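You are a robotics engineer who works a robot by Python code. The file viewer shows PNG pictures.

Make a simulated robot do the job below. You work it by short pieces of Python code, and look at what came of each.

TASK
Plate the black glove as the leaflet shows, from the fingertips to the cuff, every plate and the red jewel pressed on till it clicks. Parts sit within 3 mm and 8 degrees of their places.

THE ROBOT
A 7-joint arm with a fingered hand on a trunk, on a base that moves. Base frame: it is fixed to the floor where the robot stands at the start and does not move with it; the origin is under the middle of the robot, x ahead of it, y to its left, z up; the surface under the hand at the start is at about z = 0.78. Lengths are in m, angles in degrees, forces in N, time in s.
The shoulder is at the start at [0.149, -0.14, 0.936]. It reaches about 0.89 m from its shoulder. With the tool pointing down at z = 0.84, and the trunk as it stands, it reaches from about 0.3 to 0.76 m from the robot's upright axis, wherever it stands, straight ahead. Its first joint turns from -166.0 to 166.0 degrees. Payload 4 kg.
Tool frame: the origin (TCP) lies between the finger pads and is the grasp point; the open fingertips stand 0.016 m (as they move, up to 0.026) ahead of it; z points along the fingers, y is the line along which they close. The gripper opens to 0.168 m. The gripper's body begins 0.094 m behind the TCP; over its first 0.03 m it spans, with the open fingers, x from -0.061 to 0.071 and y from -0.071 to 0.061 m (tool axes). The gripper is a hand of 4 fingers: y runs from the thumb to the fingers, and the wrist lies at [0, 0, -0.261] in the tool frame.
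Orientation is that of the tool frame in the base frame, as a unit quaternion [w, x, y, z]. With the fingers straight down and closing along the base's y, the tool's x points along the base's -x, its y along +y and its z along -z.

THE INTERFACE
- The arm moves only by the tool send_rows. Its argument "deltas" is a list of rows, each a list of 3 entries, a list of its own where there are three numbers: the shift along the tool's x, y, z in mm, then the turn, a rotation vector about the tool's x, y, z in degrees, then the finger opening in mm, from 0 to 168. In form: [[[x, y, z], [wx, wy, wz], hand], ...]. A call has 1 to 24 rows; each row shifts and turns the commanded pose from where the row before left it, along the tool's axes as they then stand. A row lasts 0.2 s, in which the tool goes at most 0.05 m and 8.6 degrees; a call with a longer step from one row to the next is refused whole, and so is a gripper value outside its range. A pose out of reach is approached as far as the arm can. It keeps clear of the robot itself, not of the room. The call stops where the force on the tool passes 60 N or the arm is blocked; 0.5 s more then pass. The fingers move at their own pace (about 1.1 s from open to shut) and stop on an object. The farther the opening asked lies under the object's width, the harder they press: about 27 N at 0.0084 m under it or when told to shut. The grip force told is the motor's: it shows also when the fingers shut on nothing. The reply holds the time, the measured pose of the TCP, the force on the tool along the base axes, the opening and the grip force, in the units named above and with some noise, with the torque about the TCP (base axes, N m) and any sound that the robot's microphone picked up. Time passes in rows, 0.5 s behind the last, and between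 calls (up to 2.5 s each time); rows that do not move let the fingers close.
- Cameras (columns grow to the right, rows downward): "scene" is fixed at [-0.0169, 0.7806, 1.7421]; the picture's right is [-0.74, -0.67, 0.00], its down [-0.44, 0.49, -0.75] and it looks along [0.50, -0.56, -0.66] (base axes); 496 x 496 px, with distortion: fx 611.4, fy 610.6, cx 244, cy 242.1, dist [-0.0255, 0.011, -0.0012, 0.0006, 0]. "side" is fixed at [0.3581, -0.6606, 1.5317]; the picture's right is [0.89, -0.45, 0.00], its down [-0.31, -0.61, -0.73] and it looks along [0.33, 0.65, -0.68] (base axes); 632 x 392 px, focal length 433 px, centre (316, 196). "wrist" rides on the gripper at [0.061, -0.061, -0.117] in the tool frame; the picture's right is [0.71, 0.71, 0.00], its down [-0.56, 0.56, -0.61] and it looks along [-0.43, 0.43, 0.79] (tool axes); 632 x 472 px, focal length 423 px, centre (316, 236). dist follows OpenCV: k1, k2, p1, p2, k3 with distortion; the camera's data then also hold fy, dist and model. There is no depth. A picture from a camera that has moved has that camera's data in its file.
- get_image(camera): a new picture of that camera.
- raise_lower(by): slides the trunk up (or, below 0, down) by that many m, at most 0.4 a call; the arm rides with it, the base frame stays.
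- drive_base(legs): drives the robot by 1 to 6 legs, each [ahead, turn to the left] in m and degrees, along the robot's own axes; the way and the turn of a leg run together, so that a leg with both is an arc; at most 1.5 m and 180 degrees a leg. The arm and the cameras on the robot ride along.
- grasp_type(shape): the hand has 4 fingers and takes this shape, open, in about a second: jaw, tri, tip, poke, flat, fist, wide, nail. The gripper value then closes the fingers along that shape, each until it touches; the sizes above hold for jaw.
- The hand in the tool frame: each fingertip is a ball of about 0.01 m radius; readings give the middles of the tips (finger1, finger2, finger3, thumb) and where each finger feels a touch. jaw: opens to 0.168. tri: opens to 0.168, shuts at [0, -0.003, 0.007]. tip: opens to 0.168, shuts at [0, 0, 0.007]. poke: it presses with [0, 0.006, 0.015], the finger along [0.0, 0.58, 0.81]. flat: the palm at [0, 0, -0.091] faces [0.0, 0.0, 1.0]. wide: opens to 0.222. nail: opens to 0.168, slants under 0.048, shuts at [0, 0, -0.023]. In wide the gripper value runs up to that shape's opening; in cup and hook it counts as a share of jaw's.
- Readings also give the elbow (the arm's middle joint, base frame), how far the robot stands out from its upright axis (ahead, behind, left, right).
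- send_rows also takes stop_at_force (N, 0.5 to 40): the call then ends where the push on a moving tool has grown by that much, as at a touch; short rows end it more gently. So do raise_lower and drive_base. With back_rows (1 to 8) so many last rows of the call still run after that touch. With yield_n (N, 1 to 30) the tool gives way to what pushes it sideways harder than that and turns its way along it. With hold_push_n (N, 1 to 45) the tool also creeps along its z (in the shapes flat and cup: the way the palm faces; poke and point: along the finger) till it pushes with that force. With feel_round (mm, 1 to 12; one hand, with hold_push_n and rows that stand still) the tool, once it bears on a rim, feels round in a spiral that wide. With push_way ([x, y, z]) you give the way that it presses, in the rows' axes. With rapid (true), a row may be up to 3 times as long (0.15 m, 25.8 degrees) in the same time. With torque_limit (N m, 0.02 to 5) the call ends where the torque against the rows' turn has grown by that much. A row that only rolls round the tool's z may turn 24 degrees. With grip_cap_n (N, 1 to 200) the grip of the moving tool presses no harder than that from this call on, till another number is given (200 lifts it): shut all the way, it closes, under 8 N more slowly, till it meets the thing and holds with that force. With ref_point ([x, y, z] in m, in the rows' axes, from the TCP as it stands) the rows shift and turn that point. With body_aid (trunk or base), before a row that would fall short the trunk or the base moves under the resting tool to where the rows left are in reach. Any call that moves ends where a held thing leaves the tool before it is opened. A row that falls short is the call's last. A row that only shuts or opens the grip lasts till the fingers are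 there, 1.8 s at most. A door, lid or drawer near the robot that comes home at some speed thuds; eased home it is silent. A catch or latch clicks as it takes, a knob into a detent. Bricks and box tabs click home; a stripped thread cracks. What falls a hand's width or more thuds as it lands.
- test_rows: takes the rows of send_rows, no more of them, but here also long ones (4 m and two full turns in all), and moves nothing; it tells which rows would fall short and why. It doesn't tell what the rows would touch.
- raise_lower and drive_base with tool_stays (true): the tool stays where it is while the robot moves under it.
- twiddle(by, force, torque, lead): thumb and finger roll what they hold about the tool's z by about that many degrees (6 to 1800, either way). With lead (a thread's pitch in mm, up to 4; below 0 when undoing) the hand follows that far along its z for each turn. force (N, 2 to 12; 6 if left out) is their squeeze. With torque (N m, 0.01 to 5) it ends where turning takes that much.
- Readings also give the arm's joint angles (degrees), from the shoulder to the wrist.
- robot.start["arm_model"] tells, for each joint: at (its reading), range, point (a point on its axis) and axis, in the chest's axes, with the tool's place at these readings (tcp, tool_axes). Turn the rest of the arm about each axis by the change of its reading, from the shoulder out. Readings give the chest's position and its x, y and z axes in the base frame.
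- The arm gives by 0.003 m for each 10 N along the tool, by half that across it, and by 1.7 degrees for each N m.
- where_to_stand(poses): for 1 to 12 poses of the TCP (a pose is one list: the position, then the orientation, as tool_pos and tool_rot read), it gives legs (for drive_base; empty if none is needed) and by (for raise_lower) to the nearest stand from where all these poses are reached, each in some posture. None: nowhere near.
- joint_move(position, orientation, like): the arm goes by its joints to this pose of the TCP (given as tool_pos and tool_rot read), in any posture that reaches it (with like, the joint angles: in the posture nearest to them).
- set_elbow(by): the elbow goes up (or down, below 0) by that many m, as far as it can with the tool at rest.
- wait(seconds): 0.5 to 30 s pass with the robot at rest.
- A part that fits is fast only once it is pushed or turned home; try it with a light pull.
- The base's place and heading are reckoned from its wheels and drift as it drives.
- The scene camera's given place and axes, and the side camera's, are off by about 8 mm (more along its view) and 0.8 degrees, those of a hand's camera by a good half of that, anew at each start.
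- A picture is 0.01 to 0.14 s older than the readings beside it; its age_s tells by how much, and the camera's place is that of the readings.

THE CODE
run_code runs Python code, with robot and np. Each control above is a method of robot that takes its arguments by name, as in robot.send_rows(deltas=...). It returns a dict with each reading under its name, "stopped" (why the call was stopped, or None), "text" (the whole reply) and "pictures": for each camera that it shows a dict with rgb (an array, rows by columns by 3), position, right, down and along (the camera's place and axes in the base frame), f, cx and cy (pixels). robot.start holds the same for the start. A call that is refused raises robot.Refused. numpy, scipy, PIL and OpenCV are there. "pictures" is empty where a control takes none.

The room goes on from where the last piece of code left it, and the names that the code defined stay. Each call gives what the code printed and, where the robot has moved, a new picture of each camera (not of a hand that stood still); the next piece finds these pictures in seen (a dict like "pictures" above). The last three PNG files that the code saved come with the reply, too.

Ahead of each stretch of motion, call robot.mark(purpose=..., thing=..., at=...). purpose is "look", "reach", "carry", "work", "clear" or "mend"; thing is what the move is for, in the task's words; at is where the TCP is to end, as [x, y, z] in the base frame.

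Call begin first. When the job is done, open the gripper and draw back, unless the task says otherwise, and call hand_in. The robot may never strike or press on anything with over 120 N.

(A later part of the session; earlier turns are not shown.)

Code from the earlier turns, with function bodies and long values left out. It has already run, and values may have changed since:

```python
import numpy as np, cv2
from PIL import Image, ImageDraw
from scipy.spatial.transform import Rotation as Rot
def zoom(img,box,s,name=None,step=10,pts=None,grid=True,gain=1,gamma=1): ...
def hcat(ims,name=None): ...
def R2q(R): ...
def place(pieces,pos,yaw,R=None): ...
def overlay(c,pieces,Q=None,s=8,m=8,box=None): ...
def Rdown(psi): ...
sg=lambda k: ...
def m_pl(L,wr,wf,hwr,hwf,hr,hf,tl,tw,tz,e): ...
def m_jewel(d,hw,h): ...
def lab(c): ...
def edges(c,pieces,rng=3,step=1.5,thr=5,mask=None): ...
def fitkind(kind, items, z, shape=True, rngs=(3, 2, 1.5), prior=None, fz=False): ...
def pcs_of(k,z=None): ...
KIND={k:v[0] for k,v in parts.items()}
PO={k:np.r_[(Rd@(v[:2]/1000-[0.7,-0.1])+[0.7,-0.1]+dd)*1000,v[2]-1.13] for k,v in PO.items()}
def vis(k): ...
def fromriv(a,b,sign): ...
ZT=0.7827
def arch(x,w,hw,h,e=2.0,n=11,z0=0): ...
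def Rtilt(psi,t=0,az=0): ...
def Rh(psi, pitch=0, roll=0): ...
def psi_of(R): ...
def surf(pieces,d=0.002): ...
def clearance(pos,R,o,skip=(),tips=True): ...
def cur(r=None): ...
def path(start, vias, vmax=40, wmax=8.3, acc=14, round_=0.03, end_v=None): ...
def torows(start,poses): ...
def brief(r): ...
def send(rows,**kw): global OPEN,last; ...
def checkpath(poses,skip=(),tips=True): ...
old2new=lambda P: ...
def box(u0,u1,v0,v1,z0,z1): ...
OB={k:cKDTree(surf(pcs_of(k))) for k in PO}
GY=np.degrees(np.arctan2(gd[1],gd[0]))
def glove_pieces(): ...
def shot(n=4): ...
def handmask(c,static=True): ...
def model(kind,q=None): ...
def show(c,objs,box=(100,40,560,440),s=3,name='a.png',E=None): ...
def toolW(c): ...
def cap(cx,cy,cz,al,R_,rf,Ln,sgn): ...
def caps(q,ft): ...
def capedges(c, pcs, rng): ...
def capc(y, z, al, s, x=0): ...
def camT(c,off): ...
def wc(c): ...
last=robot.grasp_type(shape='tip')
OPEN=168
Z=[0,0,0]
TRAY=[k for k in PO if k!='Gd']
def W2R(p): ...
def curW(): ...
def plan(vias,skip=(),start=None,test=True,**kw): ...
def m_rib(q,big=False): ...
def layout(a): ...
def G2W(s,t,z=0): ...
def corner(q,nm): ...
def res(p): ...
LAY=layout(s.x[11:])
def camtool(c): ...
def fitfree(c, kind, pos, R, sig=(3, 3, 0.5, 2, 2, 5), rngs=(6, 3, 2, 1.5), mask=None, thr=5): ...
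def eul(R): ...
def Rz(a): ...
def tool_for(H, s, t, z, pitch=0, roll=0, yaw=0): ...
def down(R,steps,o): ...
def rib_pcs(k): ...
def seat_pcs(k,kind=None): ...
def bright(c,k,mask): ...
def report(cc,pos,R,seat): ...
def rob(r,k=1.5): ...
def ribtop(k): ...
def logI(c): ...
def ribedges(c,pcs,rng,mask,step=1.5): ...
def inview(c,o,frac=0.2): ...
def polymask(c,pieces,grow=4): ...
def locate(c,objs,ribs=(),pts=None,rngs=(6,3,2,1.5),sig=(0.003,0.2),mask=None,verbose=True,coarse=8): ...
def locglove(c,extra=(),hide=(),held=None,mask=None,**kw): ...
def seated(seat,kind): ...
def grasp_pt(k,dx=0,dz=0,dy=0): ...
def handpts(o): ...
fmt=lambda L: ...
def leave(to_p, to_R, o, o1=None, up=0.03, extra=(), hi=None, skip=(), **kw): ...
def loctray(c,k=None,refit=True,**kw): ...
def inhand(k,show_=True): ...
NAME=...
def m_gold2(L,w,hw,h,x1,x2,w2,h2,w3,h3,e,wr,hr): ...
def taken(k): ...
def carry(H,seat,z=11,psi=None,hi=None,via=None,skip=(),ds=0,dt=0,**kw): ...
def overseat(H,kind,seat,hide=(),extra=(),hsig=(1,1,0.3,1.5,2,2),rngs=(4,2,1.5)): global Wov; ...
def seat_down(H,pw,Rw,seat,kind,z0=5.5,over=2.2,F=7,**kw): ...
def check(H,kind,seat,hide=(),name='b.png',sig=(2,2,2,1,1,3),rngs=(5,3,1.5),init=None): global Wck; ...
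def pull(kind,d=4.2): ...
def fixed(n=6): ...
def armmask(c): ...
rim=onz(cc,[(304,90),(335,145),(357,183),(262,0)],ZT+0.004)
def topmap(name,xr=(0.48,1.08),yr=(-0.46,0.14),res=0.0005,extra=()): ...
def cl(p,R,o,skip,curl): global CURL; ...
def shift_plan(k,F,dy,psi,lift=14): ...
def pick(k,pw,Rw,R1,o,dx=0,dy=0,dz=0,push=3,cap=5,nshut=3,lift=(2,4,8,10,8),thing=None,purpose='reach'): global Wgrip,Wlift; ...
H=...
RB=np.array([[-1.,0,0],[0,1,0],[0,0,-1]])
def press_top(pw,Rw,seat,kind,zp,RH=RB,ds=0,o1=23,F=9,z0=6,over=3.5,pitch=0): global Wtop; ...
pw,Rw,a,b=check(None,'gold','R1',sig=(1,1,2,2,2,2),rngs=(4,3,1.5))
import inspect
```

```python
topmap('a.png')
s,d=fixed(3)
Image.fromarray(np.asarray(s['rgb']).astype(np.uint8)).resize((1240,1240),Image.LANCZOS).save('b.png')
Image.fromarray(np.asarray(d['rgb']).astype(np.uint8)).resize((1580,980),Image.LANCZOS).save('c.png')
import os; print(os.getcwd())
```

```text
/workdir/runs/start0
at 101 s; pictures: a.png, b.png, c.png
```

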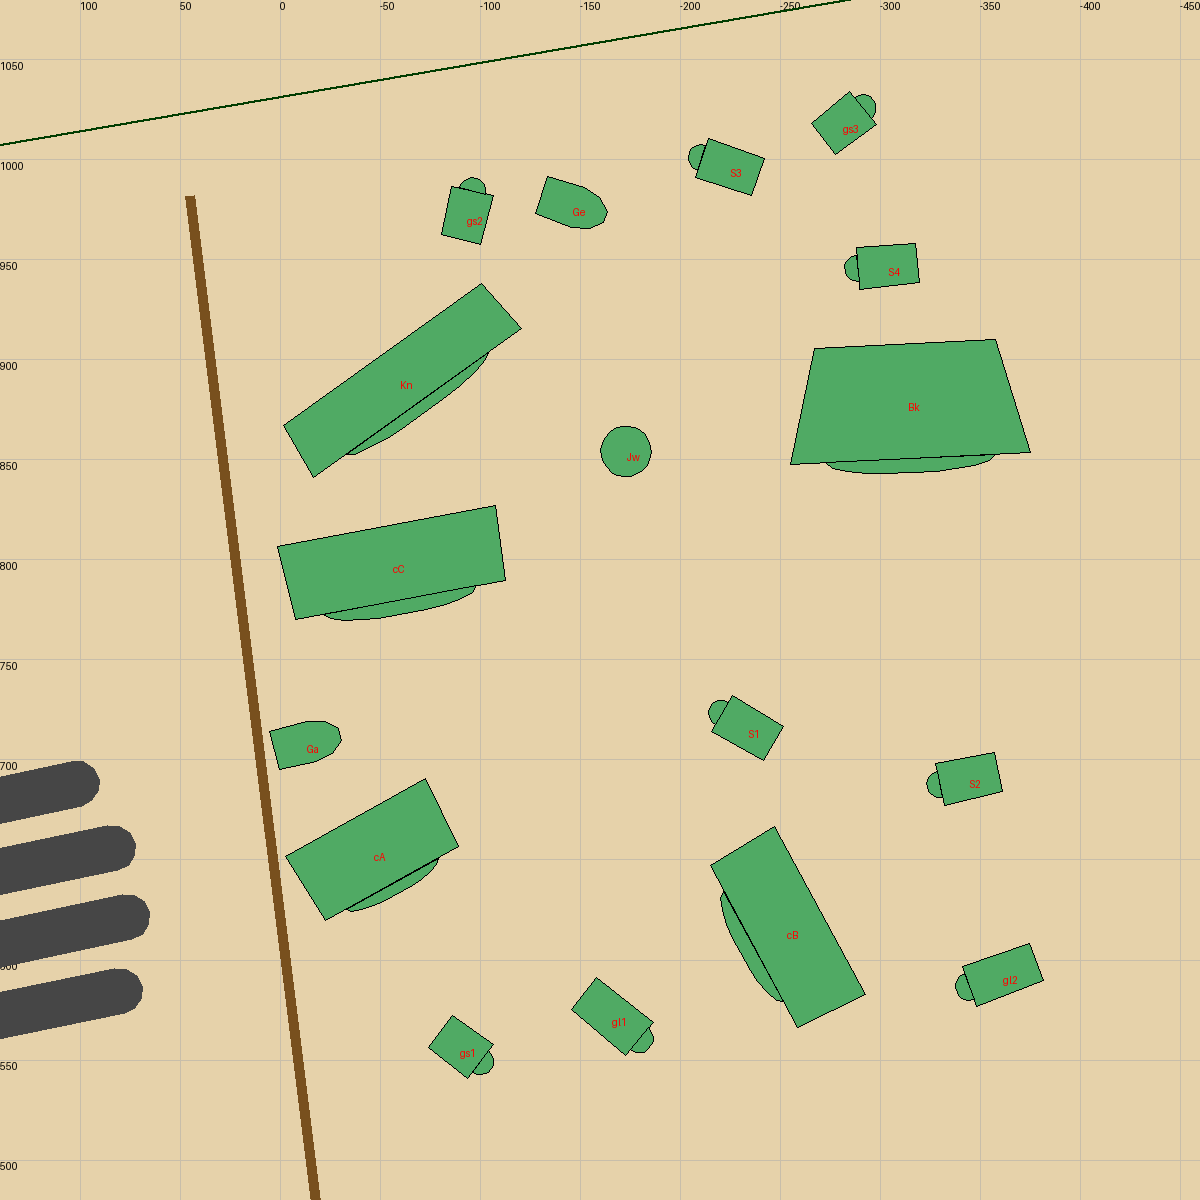

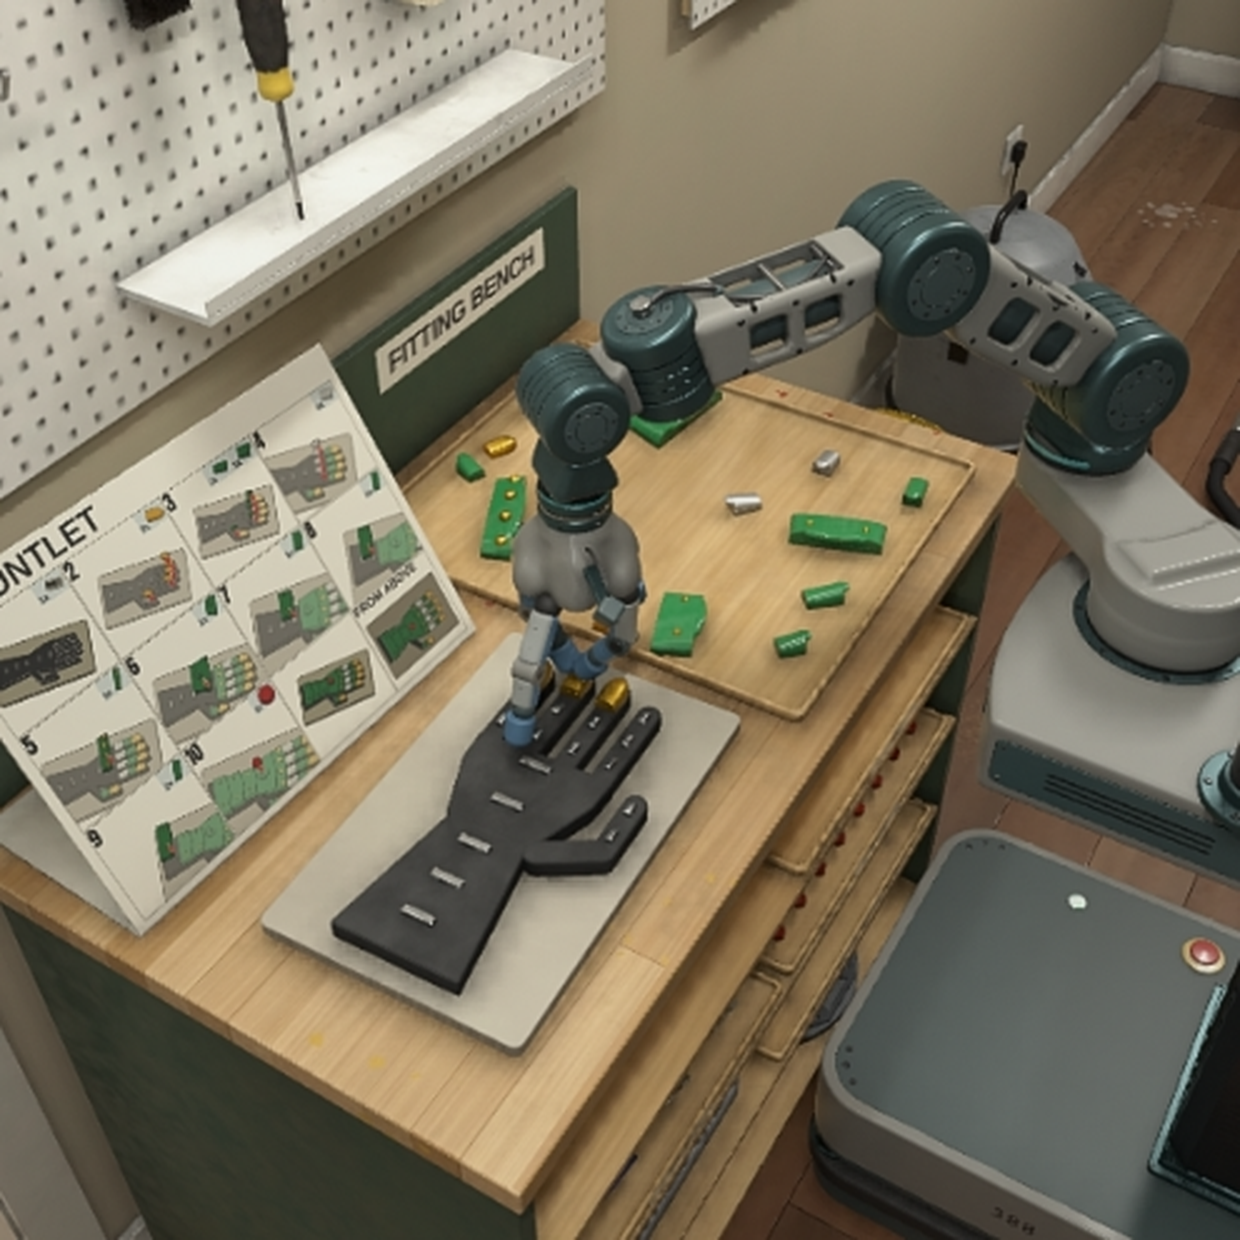

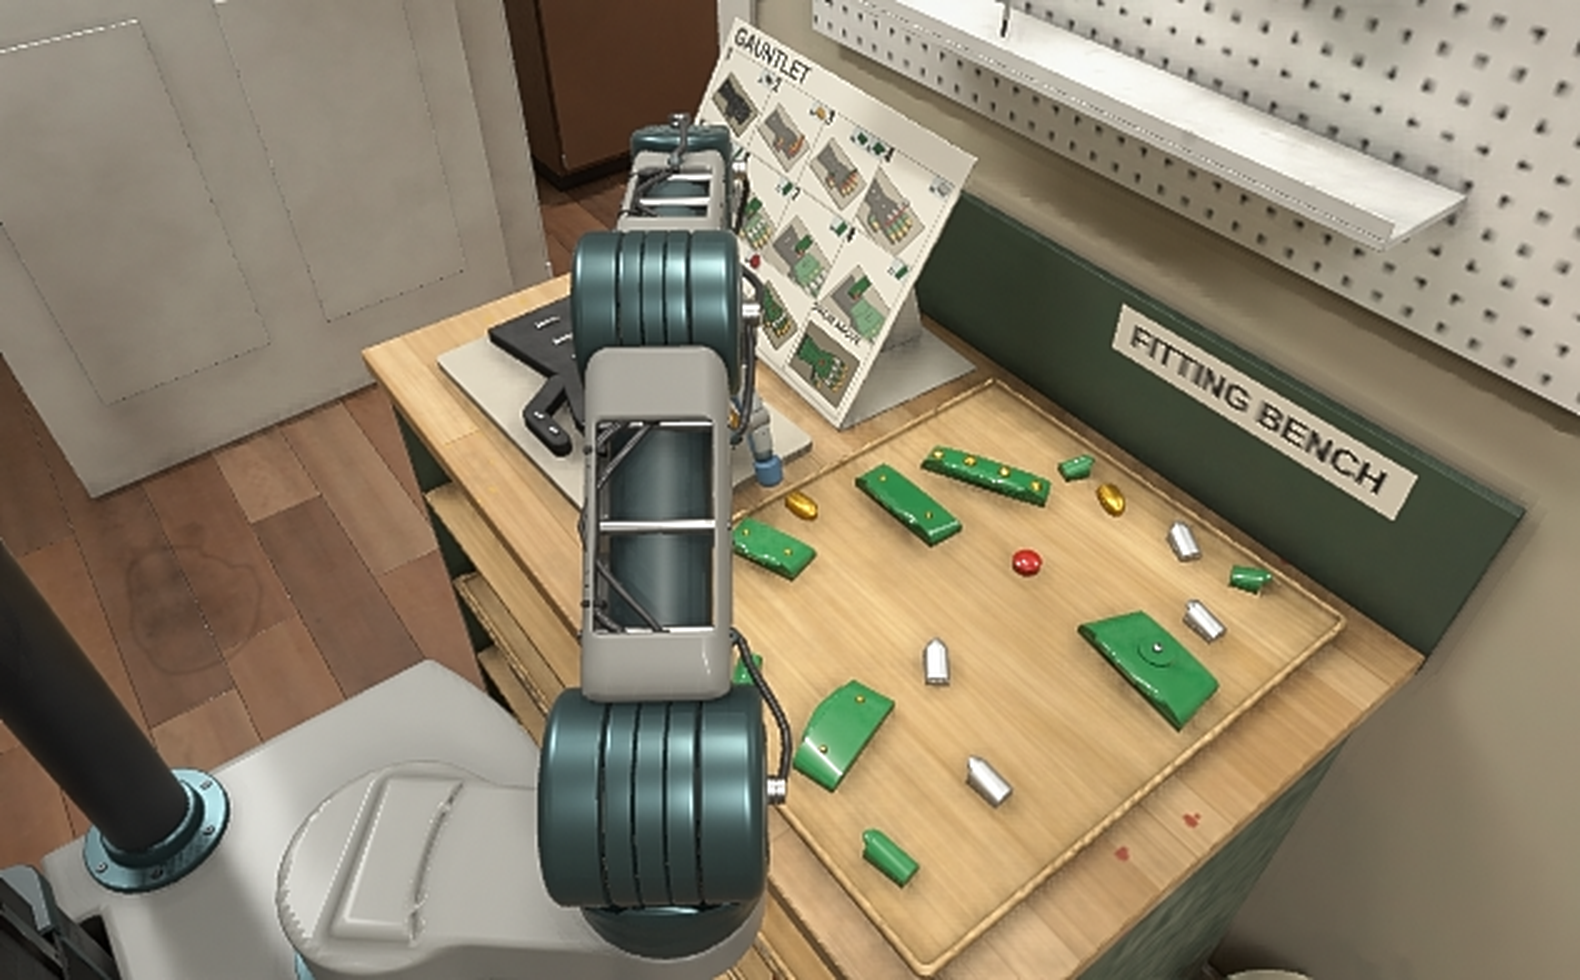

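```python
for psi in (104,92,88,85,82,78):
    for pit in (0,3,5):
        R=Rh(psi,pit,0); g=grasp_pt('Ga',0,0)
        print(psi,pit,[ (round(float(a),1),b,c) for a,b,c in [cl(g,R,o,('Ga',),cu) for o,cu in((40,0),(21,1),(21,2))]])
CURL=0; print(fmt(clearance(grasp_pt('Ga'),Rh(84,3),40,skip=('Ga',))))
print(rim, OB['rim'].data[:,2].max()-ZT)
```

```text
104 0 [(-10.3, 'onP1', 'idle'), (-10.3, 'onP1', 'idle'), (-10.3, 'onP1', 'idle')]
104 3 [(-9.6, 'onP1', 'idle'), (-10.8, 'glove', 'idle'), (-10.8, 'glove', 'idle')]
104 5 [(-10.9, 'onP1', 'idle'), (-10.9, 'onP1', 'idle'), (-10.9, 'onP1', 'idle')]
92 0 [(-5.3, 'glove', 'idle'), (-6.2, 'glove', 'idle'), (-6.2, 'glove', 'idle')]
92 3 [(-3.9, 'onP1', 'idle'), (-5.6, 'glove', 'idle'), (-5.6, 'glove', 'idle')]
92 5 [(-3.3, 'onP1', 'idle'), (-4.6, 'glove', 'idle'), (-5.7, 'tray', 'idle')]
88 0 [(3.0, 'glove', 'idle'), (2.1, 'glove', 'idle'), (-4.1, 'glove', 'idle')]
88 3 [(3.9, 'cA', 'tip'), (2.1, 'glove', 'idle'), (-2.1, 'tray', 'idle')]
88 5 [(3.8, 'cA', 'tip'), (1.2, 'tray', 'idle'), (-5.7, 'tray', 'idle')]
85 0 [(4.9, 'cA', 'tip'), (3.9, 'glove', 'idle'), (-4.1, 'glove', 'idle')]
85 3 [(4.8, 'cA', 'tip'), (5.2, 'tray', 'idle'), (-2.1, 'tray', 'idle')]
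85 5 [(4.8, 'cA', 'tip'), (1.2, 'tray', 'idle'), (-5.7, 'tray', 'idle')]
82 0 [(3.8, 'rim', 'tip'), (3.9, 'glove', 'idle'), (-4.0, 'glove', 'idle')]
82 3 [(3.6, 'rim', 'tip'), (5.2, 'tray', 'idle'), (-2.1, 'tray', 'idle')]
82 5 [(3.5, 'rim', 'tip'), (1.2, 'tray', 'idle'), (-5.7, 'tray', 'idle')]
78 0 [(2.0, 'rim', 'tip'), (3.9, 'glove', 'idle'), (-4.0, 'glove', 'idle')]
78 3 [(1.8, 'rim', 'tip'), (5.0, 'rim', 'tip'), (-2.1, 'tray', 'idle')]
78 5 [(1.7, 'rim', 'tip'), (1.2, 'tray', 'idle'), (-5.7, 'tray', 'idle')]
[(4.6, 'rim', 'tip'), (5.1, 'cA', 'tip'), (12.2, 'glove', 'idle'), (12.4, 'cC', 'finger'), (12.8, 'tray', 'idle'), (13.1, 'onP1', 'idle'), (19.8, 'ribs', 'idle'), (44.8, 'onR1', 'idle'), (69.9, 'onM1', 'finger'), (71.4, 'S1', 'idle'), (74.6, 'Kn', 'finger'), (75.8, 'leaflet', 'idle'), (83.0, 'cB', 'idle'), (97.2, 'gl1', 'idle'), (105.6, 'gs1', 'finger'), (139.5, 'Jw', 'idle'), (176.1, 'S2', 'idle'), (176.4, 'shelf', 'body'), (182.4, 'Bk', 'idle'), (195.8, 'gs2', 'finger'), (217.0, 'gl2', 'idle'), (222.4, 'Ge', 'finger'), (248.7, 'backboard', 'finger'), (258.6, 'wall', 'body'), (273.7, 'S4', 'idle'), (281.0, 'S3', 'finger'), (327.2, 'gs3', 'idle')]
[[0.6627 0.005  0.7867]
 [0.6936 0.0113 0.7867]
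 [0.7185 0.0167 0.7867]
 [0.6228 0.     0.7867]] 0.005499999999999949
at 101 s; pictures: none, as the robot has not moved
```

```python
def lift_go(to_p,to_R,o,hi=None,psi=None,skip=(),fr=((0.15,1),(0.5,1),(0.88,0.5)),rise=0.008,o0=None,**kw):
    # after a top press: rise first, open on the way
    p0,R0=curW(); hi=hi or max(p0[2]+0.02,to_p[2]+0.012)
    a=psi_of(R0)%360; b=psi if psi is not None else psi_of(to_R)%360
    sl=lambda f:Rh(a+(b-a)*f)@Rot.from_rotvec((1-f)*Rot.from_matrix(Rdown(a).T@R0).as_rotvec()+f*Rot.from_matrix(Rdown(b).T@to_R).as_rotvec()).as_matrix()
    v=[(p0+[0,0,rise],R0,o0 or 14)]+[(np.r_[(p0*(1-f)+to_p*f)[:2],hi*h+(to_p[2]+0.008)*(1-h)],sl(f),o) for f,h in fr]+[(to_p,to_R,o)]
    return plan(v,start=(p0,R0,o0 or OPEN),skip=skip,round_=0.015,**kw)
CURL=0
R1=Rh(86,2,0); to=grasp_pt('Ga',-2,20)
rows=lift_go(to,R1,38,hi=0.858,skip=('onR1',),fr=((0.2,1),(0.6,1),(0.95,0.6)))
print(rows)
for dz in (0,5,14,25):
    p=grasp_pt('Ga',-1,dz)+[-0.005,0,0]
    print(dz,[ (round(float(a),1),b,c) for a,b,c in [cl(p,R1,21,('Ga',),cu) for cu in(0,1,2)]])
CURL=0
```

```text
7 rows, clearance (np.float64(11.2), 'onM1', 'tip', 0)
every row is in reach
[[[-1.236, 0.411, -7.733], [0.0, 0.008, 0.081], 14.6], [[-17.584, 5.246, -7.29], [0.007, 0.243, 2.602], 34.3], [[-29.666, 10.279, -2.458], [-0.02, 0.406, 4.311], 38.0], [[-30.336, 13.077, 3.943], [-0.045, 0.427, 4.504], 38.0], [[-23.117, 12.043, 12.096], [-0.058, 0.352, 3.67], 38.0], [[-4.727, 2.558, 16.499], [-0.011, 0.05, 0.519], 38.0], [[-1.24, 0.653, 5.677], [-0.004, 0.016, 0.168], 38.0]]
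0 [(3.2, 'glove', 'idle'), (0.8, 'glove', 'idle'), (-0.5, 'glove', 'idle')]
5 [(3.8, 'onP1', 'idle'), (1.0, 'glove', 'idle'), (0.9, 'glove', 'idle')]
14 [(6.6, 'onP1', 'idle'), (3.6, 'onP1', 'idle'), (3.0, 'glove', 'idle')]
25 [(13.8, 'onP1', 'idle'), (8.0, 'onP1', 'idle'), (6.3, 'onP1', 'idle')]
at 101 s; pictures: scene, wrist, side
```

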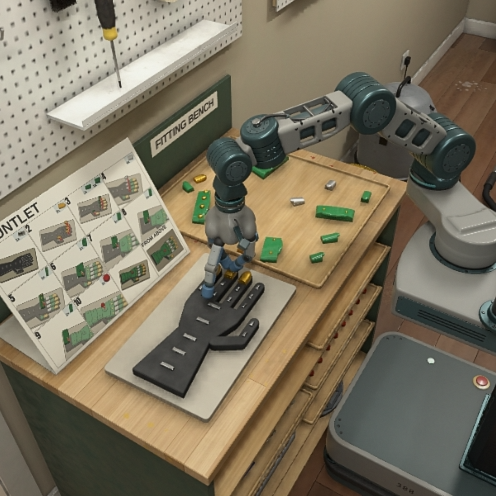

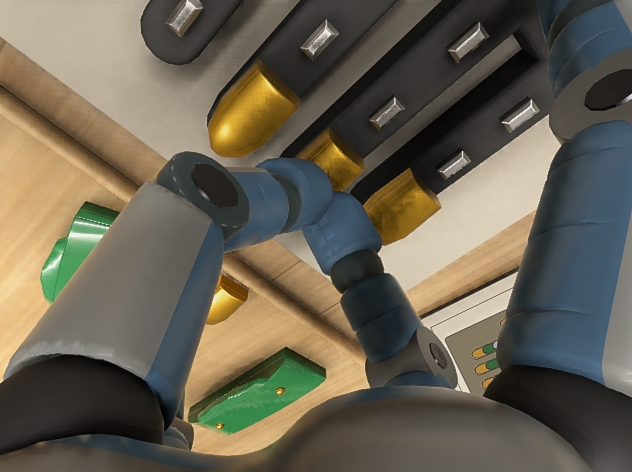

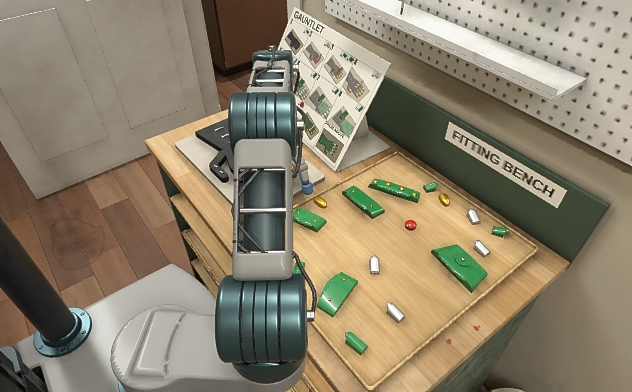

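```python
CURL=0
R1=Rh(84,2,0); to=grasp_pt('Ga',-1,20)
rows=lift_go(to,R1,38,hi=0.858,skip=('onR1',),fr=((0.2,1),(0.6,1),(0.95,0.6)))
robot.mark(purpose='reach',thing='gold fingertip plate',at=W2R(to).tolist())
send(rows)
Wn=shot(6); cc,pw,Rw=loctray(Wn,'Ga')
show(cc,cc['objs'],(100,40,560,440),2.6,'a.png',cc['E']); print(PO['Ga'])
```

```text
7 rows, clearance (np.float64(11.3), 'onM1', 'tip', 0)
every row is in reach
t 103.0 pos [707.7 -14.6 823.2] psi 84.0 z [ 0.003  0.032 -0.999] F [0.1, -0.1, 0.0] w 38.2 gf 0.1 q [56.9, -98.1, 44.7, 71.0, -2.6, 62.7, 58.5] stop None {"joints allow a turn about the tool's z of": [110.0, -230.0]}
located: shift [ 1.27 -1.14 -1.34] [ 0.02 -0.16 -0.18] n 351 med 0.38
Ga moved by [ 0.03  0.01 -0.98] err 0.25 165
tool [709.8 -14.4 816.4] 84.0 [ 0.005  0.034 -0.999] dW [-2.1 -0.2  6.8]
[708.7143 -13.6668 -77.3182]
at 103 s; pictures: scene, wrist, side, a.png
```

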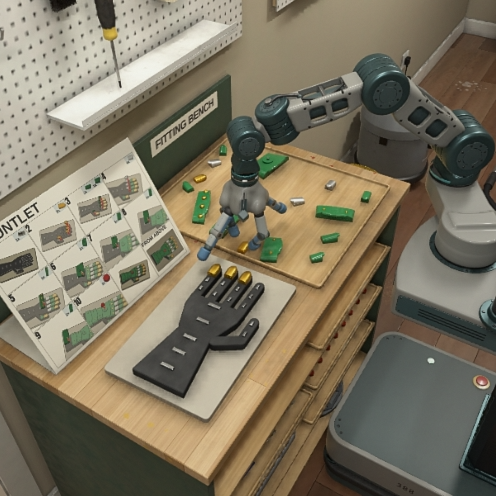

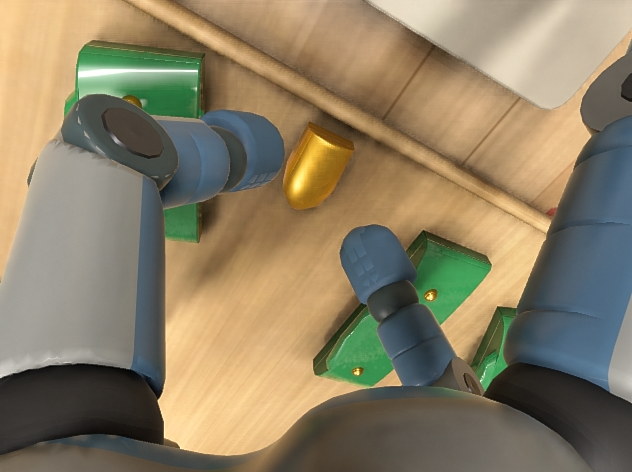

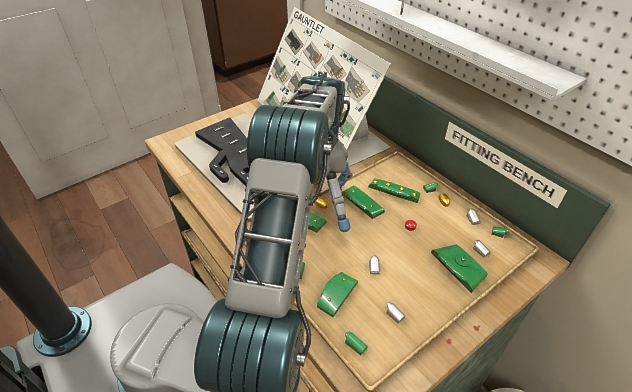

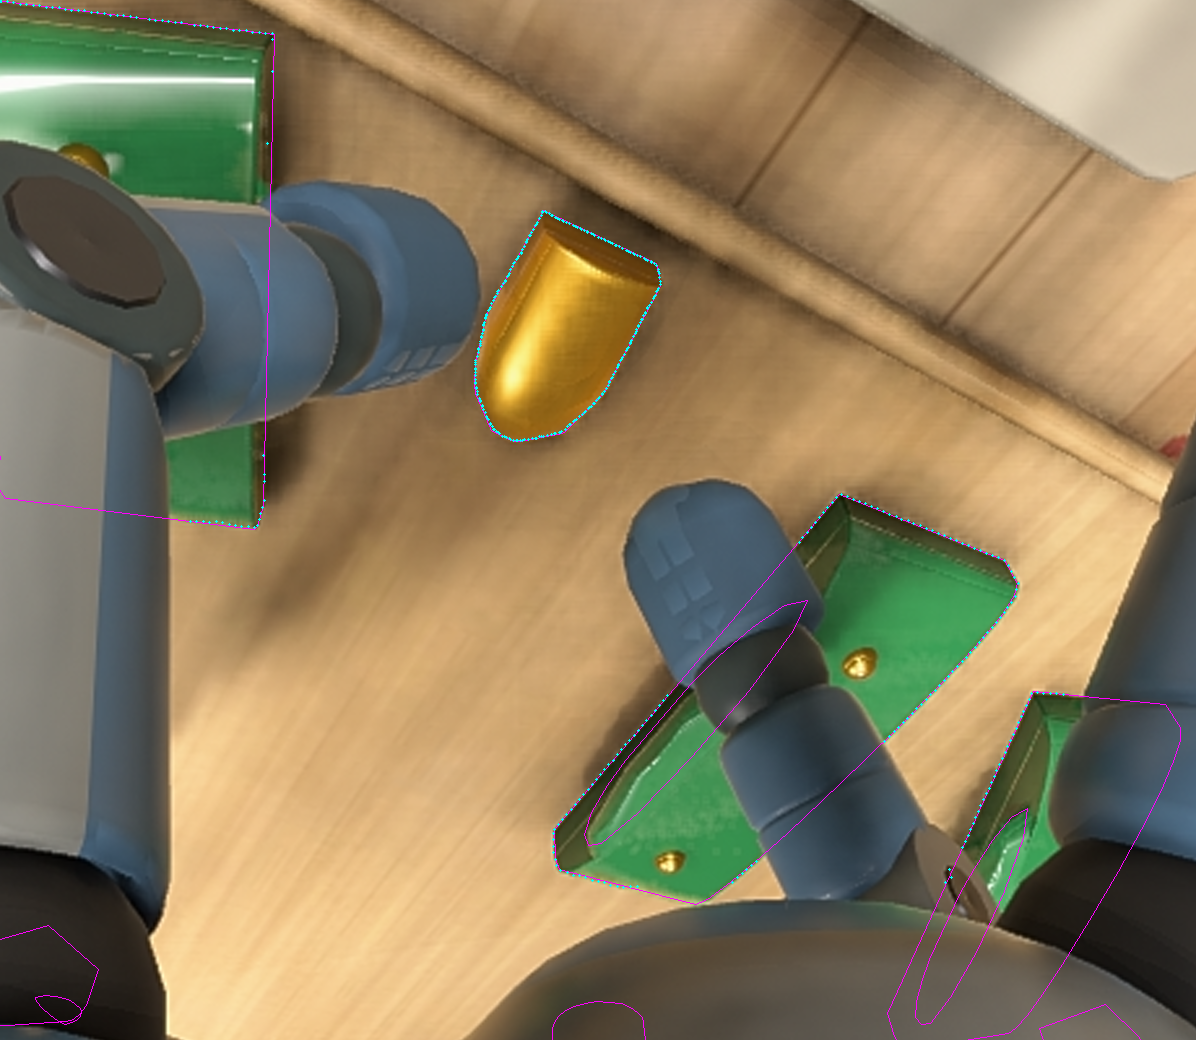

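```python
R1=Rh(83.5,2,0); g=grasp_pt('Ga',0,1.0)-R1[:,1]*0.0015; g2=g-R1[:,1]*0.006+R1[:,0]*0.001
CURL=0
print(fmt(clearance(g,R1,38,skip=('Ga','tray')))[:3],[fmt([cl(g2,R1,21,('Ga',),cu)]) for cu in(0,1,2)]); CURL=0
rows=plan([(np.r_[g[:2],g[2]+(pw[2]-g[2])*0.55],R1,38),(g,R1,38)],start=(pw,Rw,38),skip=('Ga',),acc=6,round_=0.004,test=False)
rows+=torows((g,R1),[((g+g2)/2,R1,32),(g2,R1,27)])
robot.mark(purpose='reach',thing='gold fingertip plate',at=W2R(g2).tolist())
send(rows)
if not last['stopped']:
    Wsw=shot(1)
    way=[round(float(x),4) for x in R1.T@np.array([0,0,-1.])]
    send([[Z,Z,27]]*3+[[Z,Z,0]]*2,hold_push_n=3,grip_cap_n=5,push_way=way); print(last['fingertips'])
    Wgrip=shot(1)
    if not last['stopped']:
        robot.mark(purpose='carry',thing='gold fingertip plate',at=(cur()[0]+[0,0,0.02]).tolist())
        send(down(R1,[-2,-4,-8,-6],0)); print(last['fingertips']); Wlift=shot(4)
        hcat([Image.fromarray(np.asarray(w['rgb']).astype(np.uint8)).crop((200,80,460,340)).resize((520,520),Image.LANCZOS) for w in(Wsw,Wgrip,Wlift)],'b.png')
```

```text
[(4.7, 'rim', 'tip'), (5.3, 'cA', 'tip'), (11.6, 'glove', 'idle')] [[(4.5, 'rim', 'tip')], [(3.6, 'glove', 'idle')], [(0.5, 'glove', 'idle')]]
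4 rows, clearance (np.float64(4.7), 'rim', 'tip', 3)
t 104.7 pos [699.2  -9.9 805.7] psi 83.7 z [ 0.005  0.034 -0.999] F [-0.1, 0.7, -0.7] w 28.9 gf 0.1 q [57.2, -99.5, 45.7, 72.7, -2.2, 59.9, 59.7] stop None {"joints allow a turn about the tool's z of": [110.0, -230.0]}
t 106.3 pos [699.7 -10.2 802.9] psi 83.7 z [ 0.005  0.034 -0.999] F [0.0, 0.7, 3.6] w 17.9 gf 5.1 q [57.2, -99.5, 45.9, 72.9, -2.1, 59.5, 59.6] stop None {'mean force': [0.2, 0.19, 2.28], 'touch': [None, [-0.0019, 0.0115, 0.0106], None, [-0.0009, -0.012, 0.0116]], "joints allow a turn about the tool's z of": [110.0, -230.0]}
[[0.1207, 0.0002, -0.0101], [0.0003, 0.0183, 0.007], [-0.1207, 0.0008, -0.0087], [0.0001, -0.0173, 0.0063]]
t 107.6 pos [700.3 -10.6 821.8] psi 83.7 z [ 0.001  0.035 -0.999] F [-0.1, -0.7, 0.4] w 17.9 gf 4.9 q [56.5, -98.9, 43.7, 72.7, -2.4, 61.9, 59.9] stop None {'touch': [None, [-0.0024, 0.0101, 0.0096], None, [0.0004, -0.0099, 0.0095]], "joints allow a turn about the tool's z of": [110.0, -230.0]}
[[0.1082, 0.0005, -0.0002], [-0.0005, 0.0164, 0.0057], [-0.1022, -0.0002, 0.0026], [0.0001, -0.0173, 0.0063]]
at 108 s; pictures: scene, wrist, side, b.png
```

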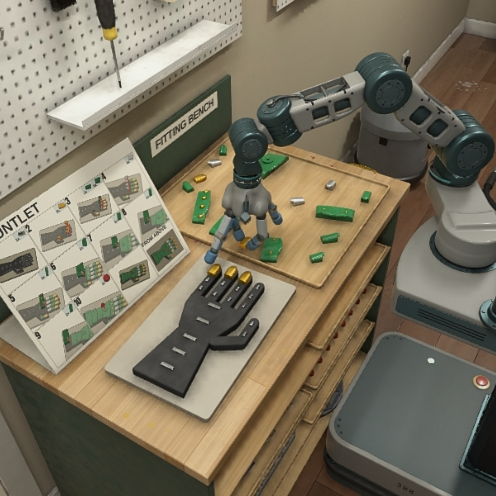

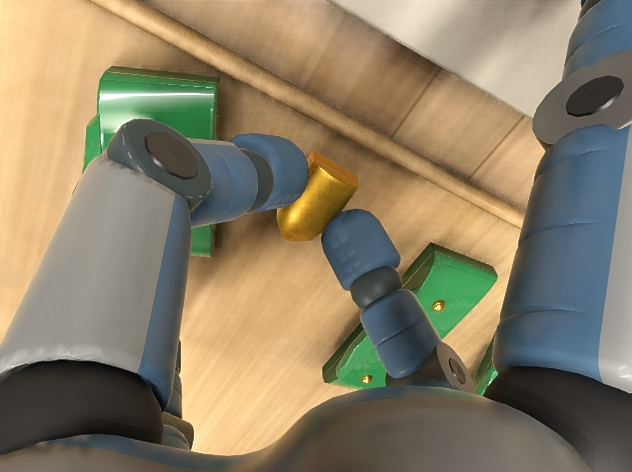

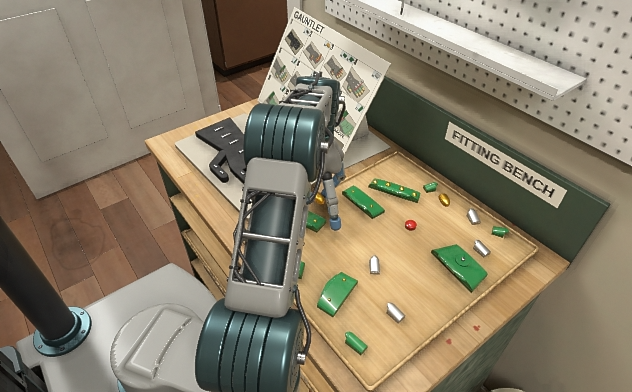

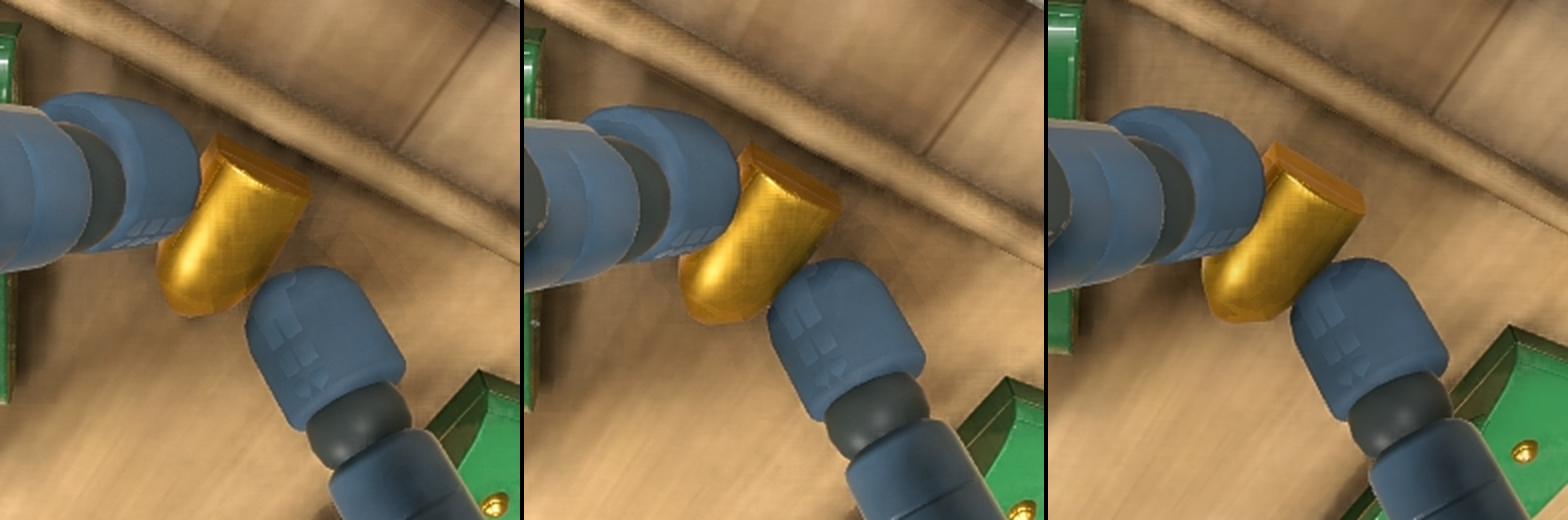

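```python
PO['Ga']=np.array([702.0,-11.5,-86.0])
H=inhand('Ga'); print(eul(RB.T@H[1]) , eul(H[1]@RB.T))
taken('Ga'); CURL=2
for roll in (0,3,6):
    p1,R1=tool_for(H,*LAY['I1'],0,roll=roll); print(roll,psi_of(R1)%360,fmt(clearance(p1,R1,18))[:4])
```

```text
located: shift [ 2.59 -0.49 -0.04] [-0.01 -0.06 -0.14] n 179 med 0.21
on tray [-2.31 -0.49 -0.   -0.    0.    4.84] 0.15 [ 1.27 -0.35 15.13]
lifted [ 2.67 -0.14 -0.03  0.21  0.12 -2.11] 0.12 [-1.34  0.22 15.06]
[13.23 -1.78 -0.36] [-13.23  -1.78   0.36]
0 88.63232255326854 [(-5.4, 'onM1', 'tip'), (0.8, 'glove', 'tip'), (3.4, 'ribs', 'tip'), (22.8, 'onR1', 'finger')]
3 88.74257708784887 [(-4.5, 'onM1', 'tip'), (1.9, 'glove', 'tip'), (4.5, 'ribs', 'tip'), (22.3, 'rim', 'idle')]
6 88.88768086341912 [(-3.5, 'onM1', 'tip'), (1.4, 'glove', 'tip'), (5.6, 'ribs', 'tip'), (21.0, 'rim', 'idle')]
at 108 s; pictures: a.png
```

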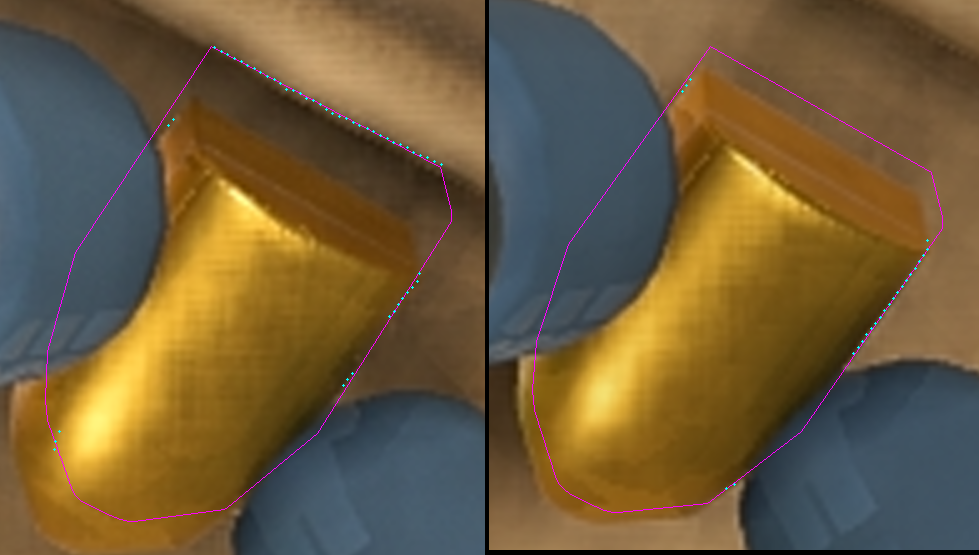

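```python
PO['Ga']=np.array([702.0,-14.5,-86.0])
def inhand(k,r0=(10,5,2,1.5),r1=(4,2,1.5),s1=(1,1,0.3,1.5,2,2)):
    cc=locate(wc(Wgrip),[pcs_of(j) for j in TRAY if j!=k],coarse=0,rngs=(8,4,2,1.5),sig=(0.002,0.15))
    a,b,E,p,e=fitfree(cc,KIND[k],np.r_[PO[k][:2]/1000,ZT],Rz(PO[k][2]),sig=(3,3,0.05,0.3,0.3,5),rngs=r0); pt,Rt=toolW(cc); H=(Rt.T@(a-pt),Rt.T@b); print('on tray',p.round(2),round(e,2),len(E),(H[0]*1000).round(2))
    ims=[overlay(cc,place(model(KIND[k]),a,0,b),E,5)]
    ct=camtool(Wlift); a,b,E,p,e=fitfree(ct,KIND[k],*H,sig=s1,rngs=r1); print('lifted',p.round(2),round(e,2),len(E),(a*1000).round(2)); ims.append(overlay(ct,place(model(KIND[k]),a,0,b),E,5)); hcat(ims,'a.png')
    return a,b
H=inhand('Ga',r0=(5,3,2,1.5),r1=(5,3,2,1.5),s1=(2,1,0.5,2,3,3)); print(eul(RB.T@H[1]))
for roll in (0,3,6):
    p1,R1=tool_for(H,*LAY['I1'],0,roll=roll); print(roll,psi_of(R1)%360,fmt(clearance(p1,R1,18))[:4])
```

```text
located: shift [ 2.59 -0.49 -0.04] [-0.01 -0.06 -0.14] n 179 med 0.21
on tray [-0.84 -0.28 -0.01 -0.02  0.15  1.93] 0.26 102 [-3.12  0.47 14.98]
lifted [ 0.01  0.02 -0.26  0.16  1.26 -0.43] 0.08 112 [-3.14  0.49 15.24]
[11.98 -0.51 -0.38]
0 89.88679936308999 [(-5.4, 'onM1', 'tip'), (1.0, 'glove', 'tip'), (3.9, 'ribs', 'tip'), (23.1, 'onR1', 'finger')]
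3 89.93258248034228 [(-4.5, 'onM1', 'tip'), (1.9, 'glove', 'tip'), (5.0, 'ribs', 'tip'), (24.7, 'rim', 'idle')]
6 90.01015506463922 [(-3.4, 'onM1', 'tip'), (1.5, 'glove', 'tip'), (6.0, 'ribs', 'tip'), (23.6, 'rim', 'idle')]
at 108 s; pictures: a.png
```

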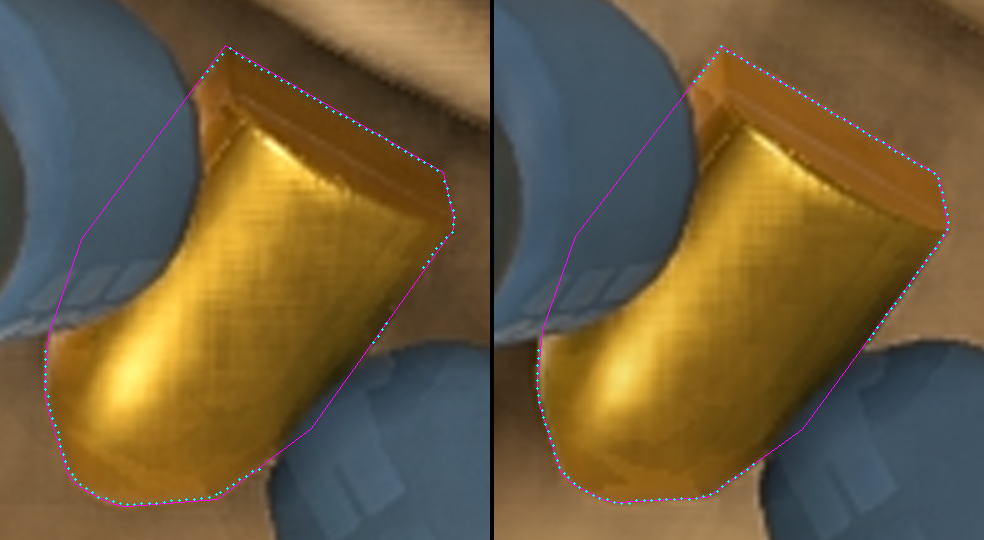

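```python
H0=(np.array([0,0,0.0153]),RB); print('R1 calib',fmt(clearance(*tool_for(H0,*LAY['R1'],2.3),18,skip=('onR1',)))[:2])
for z in (2,3,4): print(z,[fmt(clearance(*tool_for(H,*LAY['I1'],z,roll=r),18))[0] for r in(0,4)])
CURL=2
rows,p1=carry(H,'I1',z=12,ds=1,roll=4,via=[(0.0,0.0,0.848),(0.2,0.2,0.858),(0.6,0.6,0.858),(0.95,0.95,0.856)])
robot.mark(purpose='carry',thing='gold fingertip plate',at=W2R(p1).tolist())
send(rows)
H,pw,Rw=overseat(H,'gold','I1')
```

```text
R1 calib [(-4.9, 'onM1', 'tip'), (-3.4, 'onP1', 'tip')]
2 [(-4.5, 'onM1', 'tip'), (-3.1, 'onM1', 'tip')]
3 [(-3.9, 'onM1', 'tip'), (-2.5, 'onM1', 'tip')]
4 [(-3.4, 'onM1', 'tip'), (-1.9, 'onM1', 'tip')]
8 rows, clearance (np.float64(3.9), 'onM1', 'tip', 7)
every row is in reach
t 109.6 pos [582.2  90.2 845.1] psi 89.5 z [ 0.075  0.024 -0.997] F [-0.4, 0.9, -0.9] w 17.6 gf 5.2 q [44.6, -110.0, 40.8, 72.8, 8.6, 63.6, 67.1] stop None {'touch': [None, [-0.0023, 0.01, 0.0092], None, [0.0012, -0.0099, 0.009]], "joints allow a turn about the tool's z of": [170.0, -240.0]}
in hand moved [-0.15  0.08  0.02 -0.1  -0.46 -0.41] 0.14 [-2.98  0.53 15.23]
located: shift [ 1.02 -0.84 -0.32] [-0.05 -0.09  0.05] n 540 med 0.46
I1 s,t,z [ 0.01  1.74 11.49] yaw,pitch,roll [-0.66 -0.54  4.16]
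dW [-1.  -0.8  6.1]
at 110 s; pictures: scene, wrist, side, b.png
```

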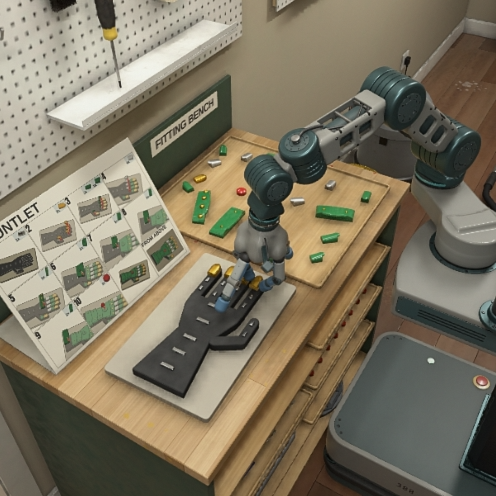

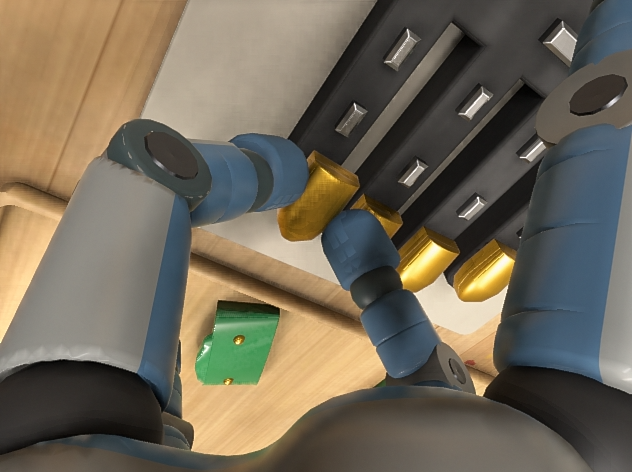

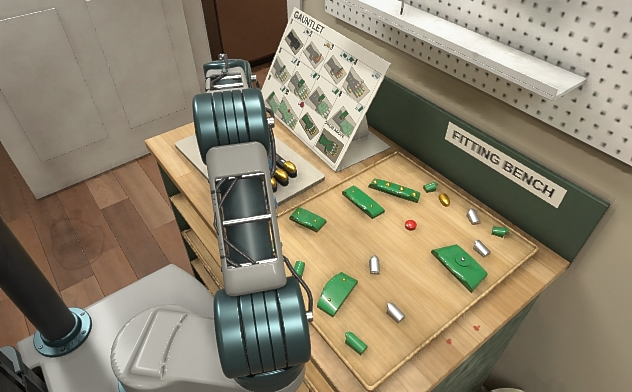

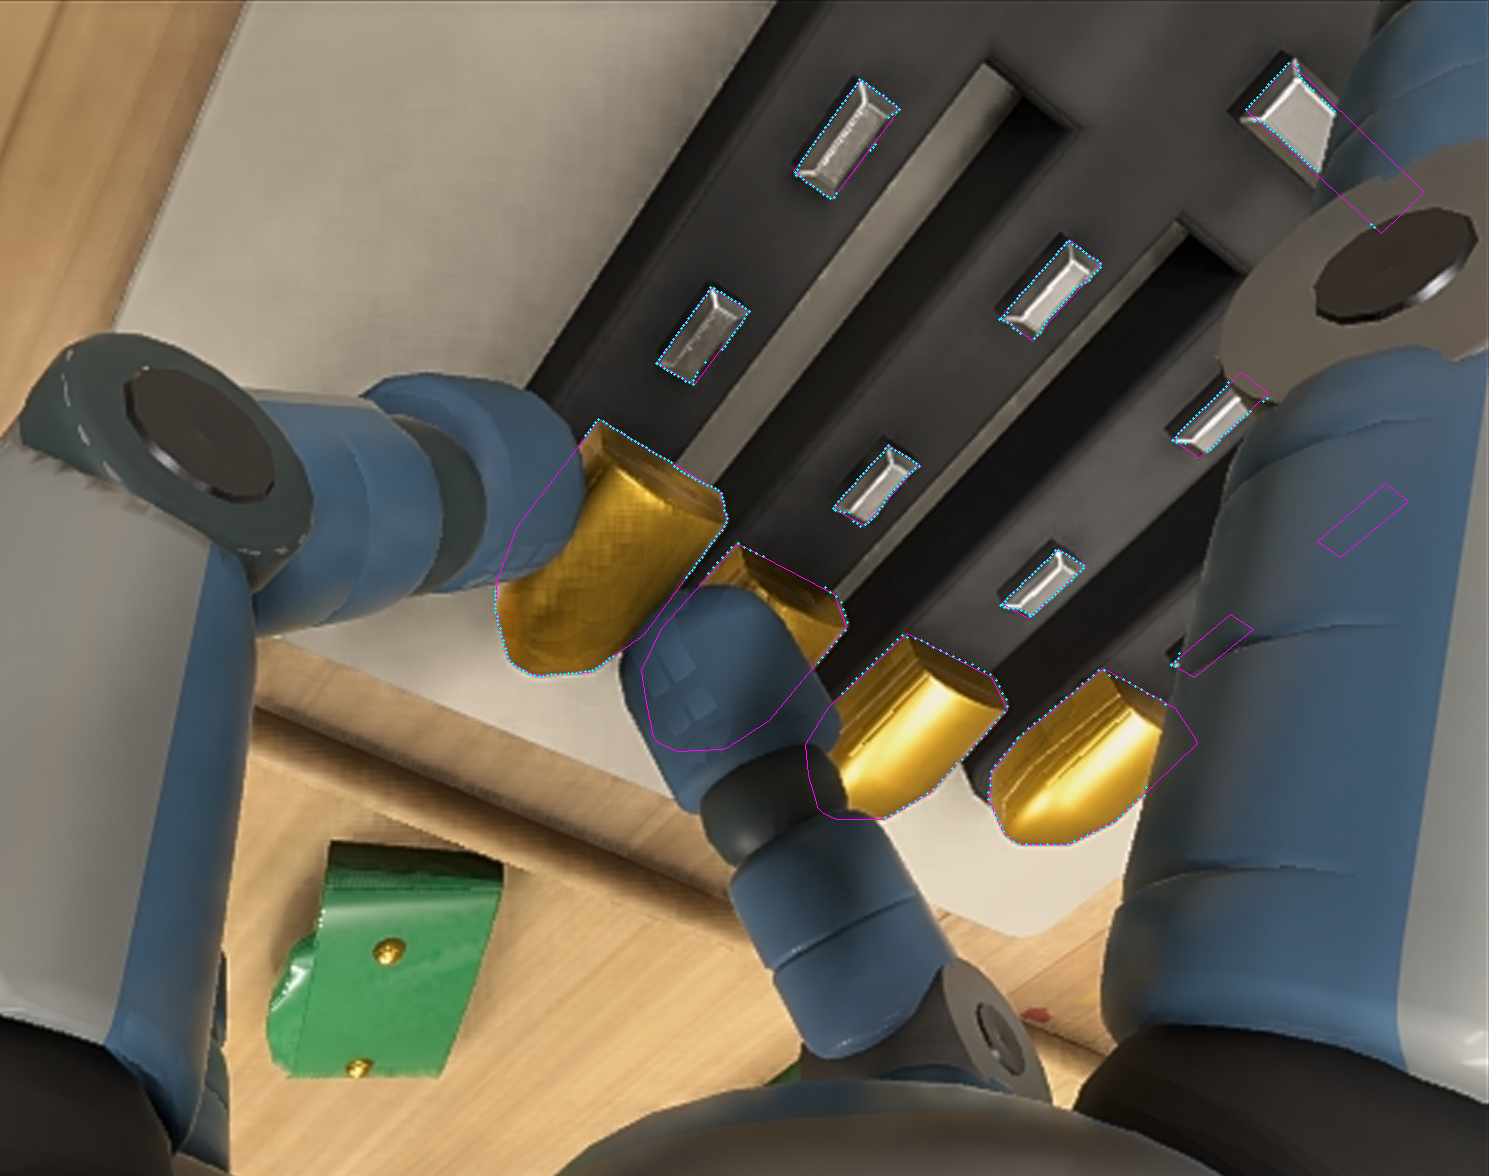

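```python
ok=seat_down(H,pw,Rw,'I1','gold',z0=5.5,over=2.4,F=7,roll=3.5); print(ok, last['fingertips'])
if ok: pull('gold')
pw,Rw,a,b=check(H,'gold','I1')
```

```text
3 rows, clearance (np.float64(-1.6), 'onM1', 'tip', 2)
t 111.8 pos [581.5  90.3 833.5] psi 90.1 z [ 0.059  0.034 -0.998] F [0.9, -0.7, 3.8] w 17.6 gf 5.7 q [45.5, -109.9, 41.8, 73.5, 5.6, 61.8, 68.4] stop None {'touch': [None, [-0.0009, 0.0147, 0.0094], None, [0.0008, -0.0107, 0.0073]], "joints allow a turn about the tool's z of": [170.0, -240.0], 'heard': 'snap'}
True [[0.1105, -0.0001, -0.0021], [-0.0005, 0.0164, 0.0057], [-0.1022, -0.0002, 0.0026], [0.0001, -0.0173, 0.0063]]
t 112.7 pos [580.9  90.1 836. ] psi 90.1 z [ 0.058  0.032 -0.998] F [-0.9, -0.4, 0.0] w 17.1 gf 4.8 q [45.3, -109.7, 41.5, 73.4, 5.7, 62.2, 68.4] stop None {'mean force': [0.08, 0.11, -0.61], 'touch': [None, [-0.0022, 0.0097, 0.009], None, [0.0013, -0.0097, 0.0102]], "joints allow a turn about the tool's z of": [170.0, -240.0]}
located: shift [ 0.54  0.53 -1.07] [ 0.07 -0.02  0.01] n 473 med 0.47
seen I1 s,t,z [-0.83 -0.2   1.09] yaw,pitch,roll [-1.84  2.96 -0.43]
as held I1 s,t,z [-0.45 -0.05  2.85] yaw,pitch,roll [-0.13  0.16  3.3 ]
at 113 s; pictures: scene, wrist, side, b.png
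```

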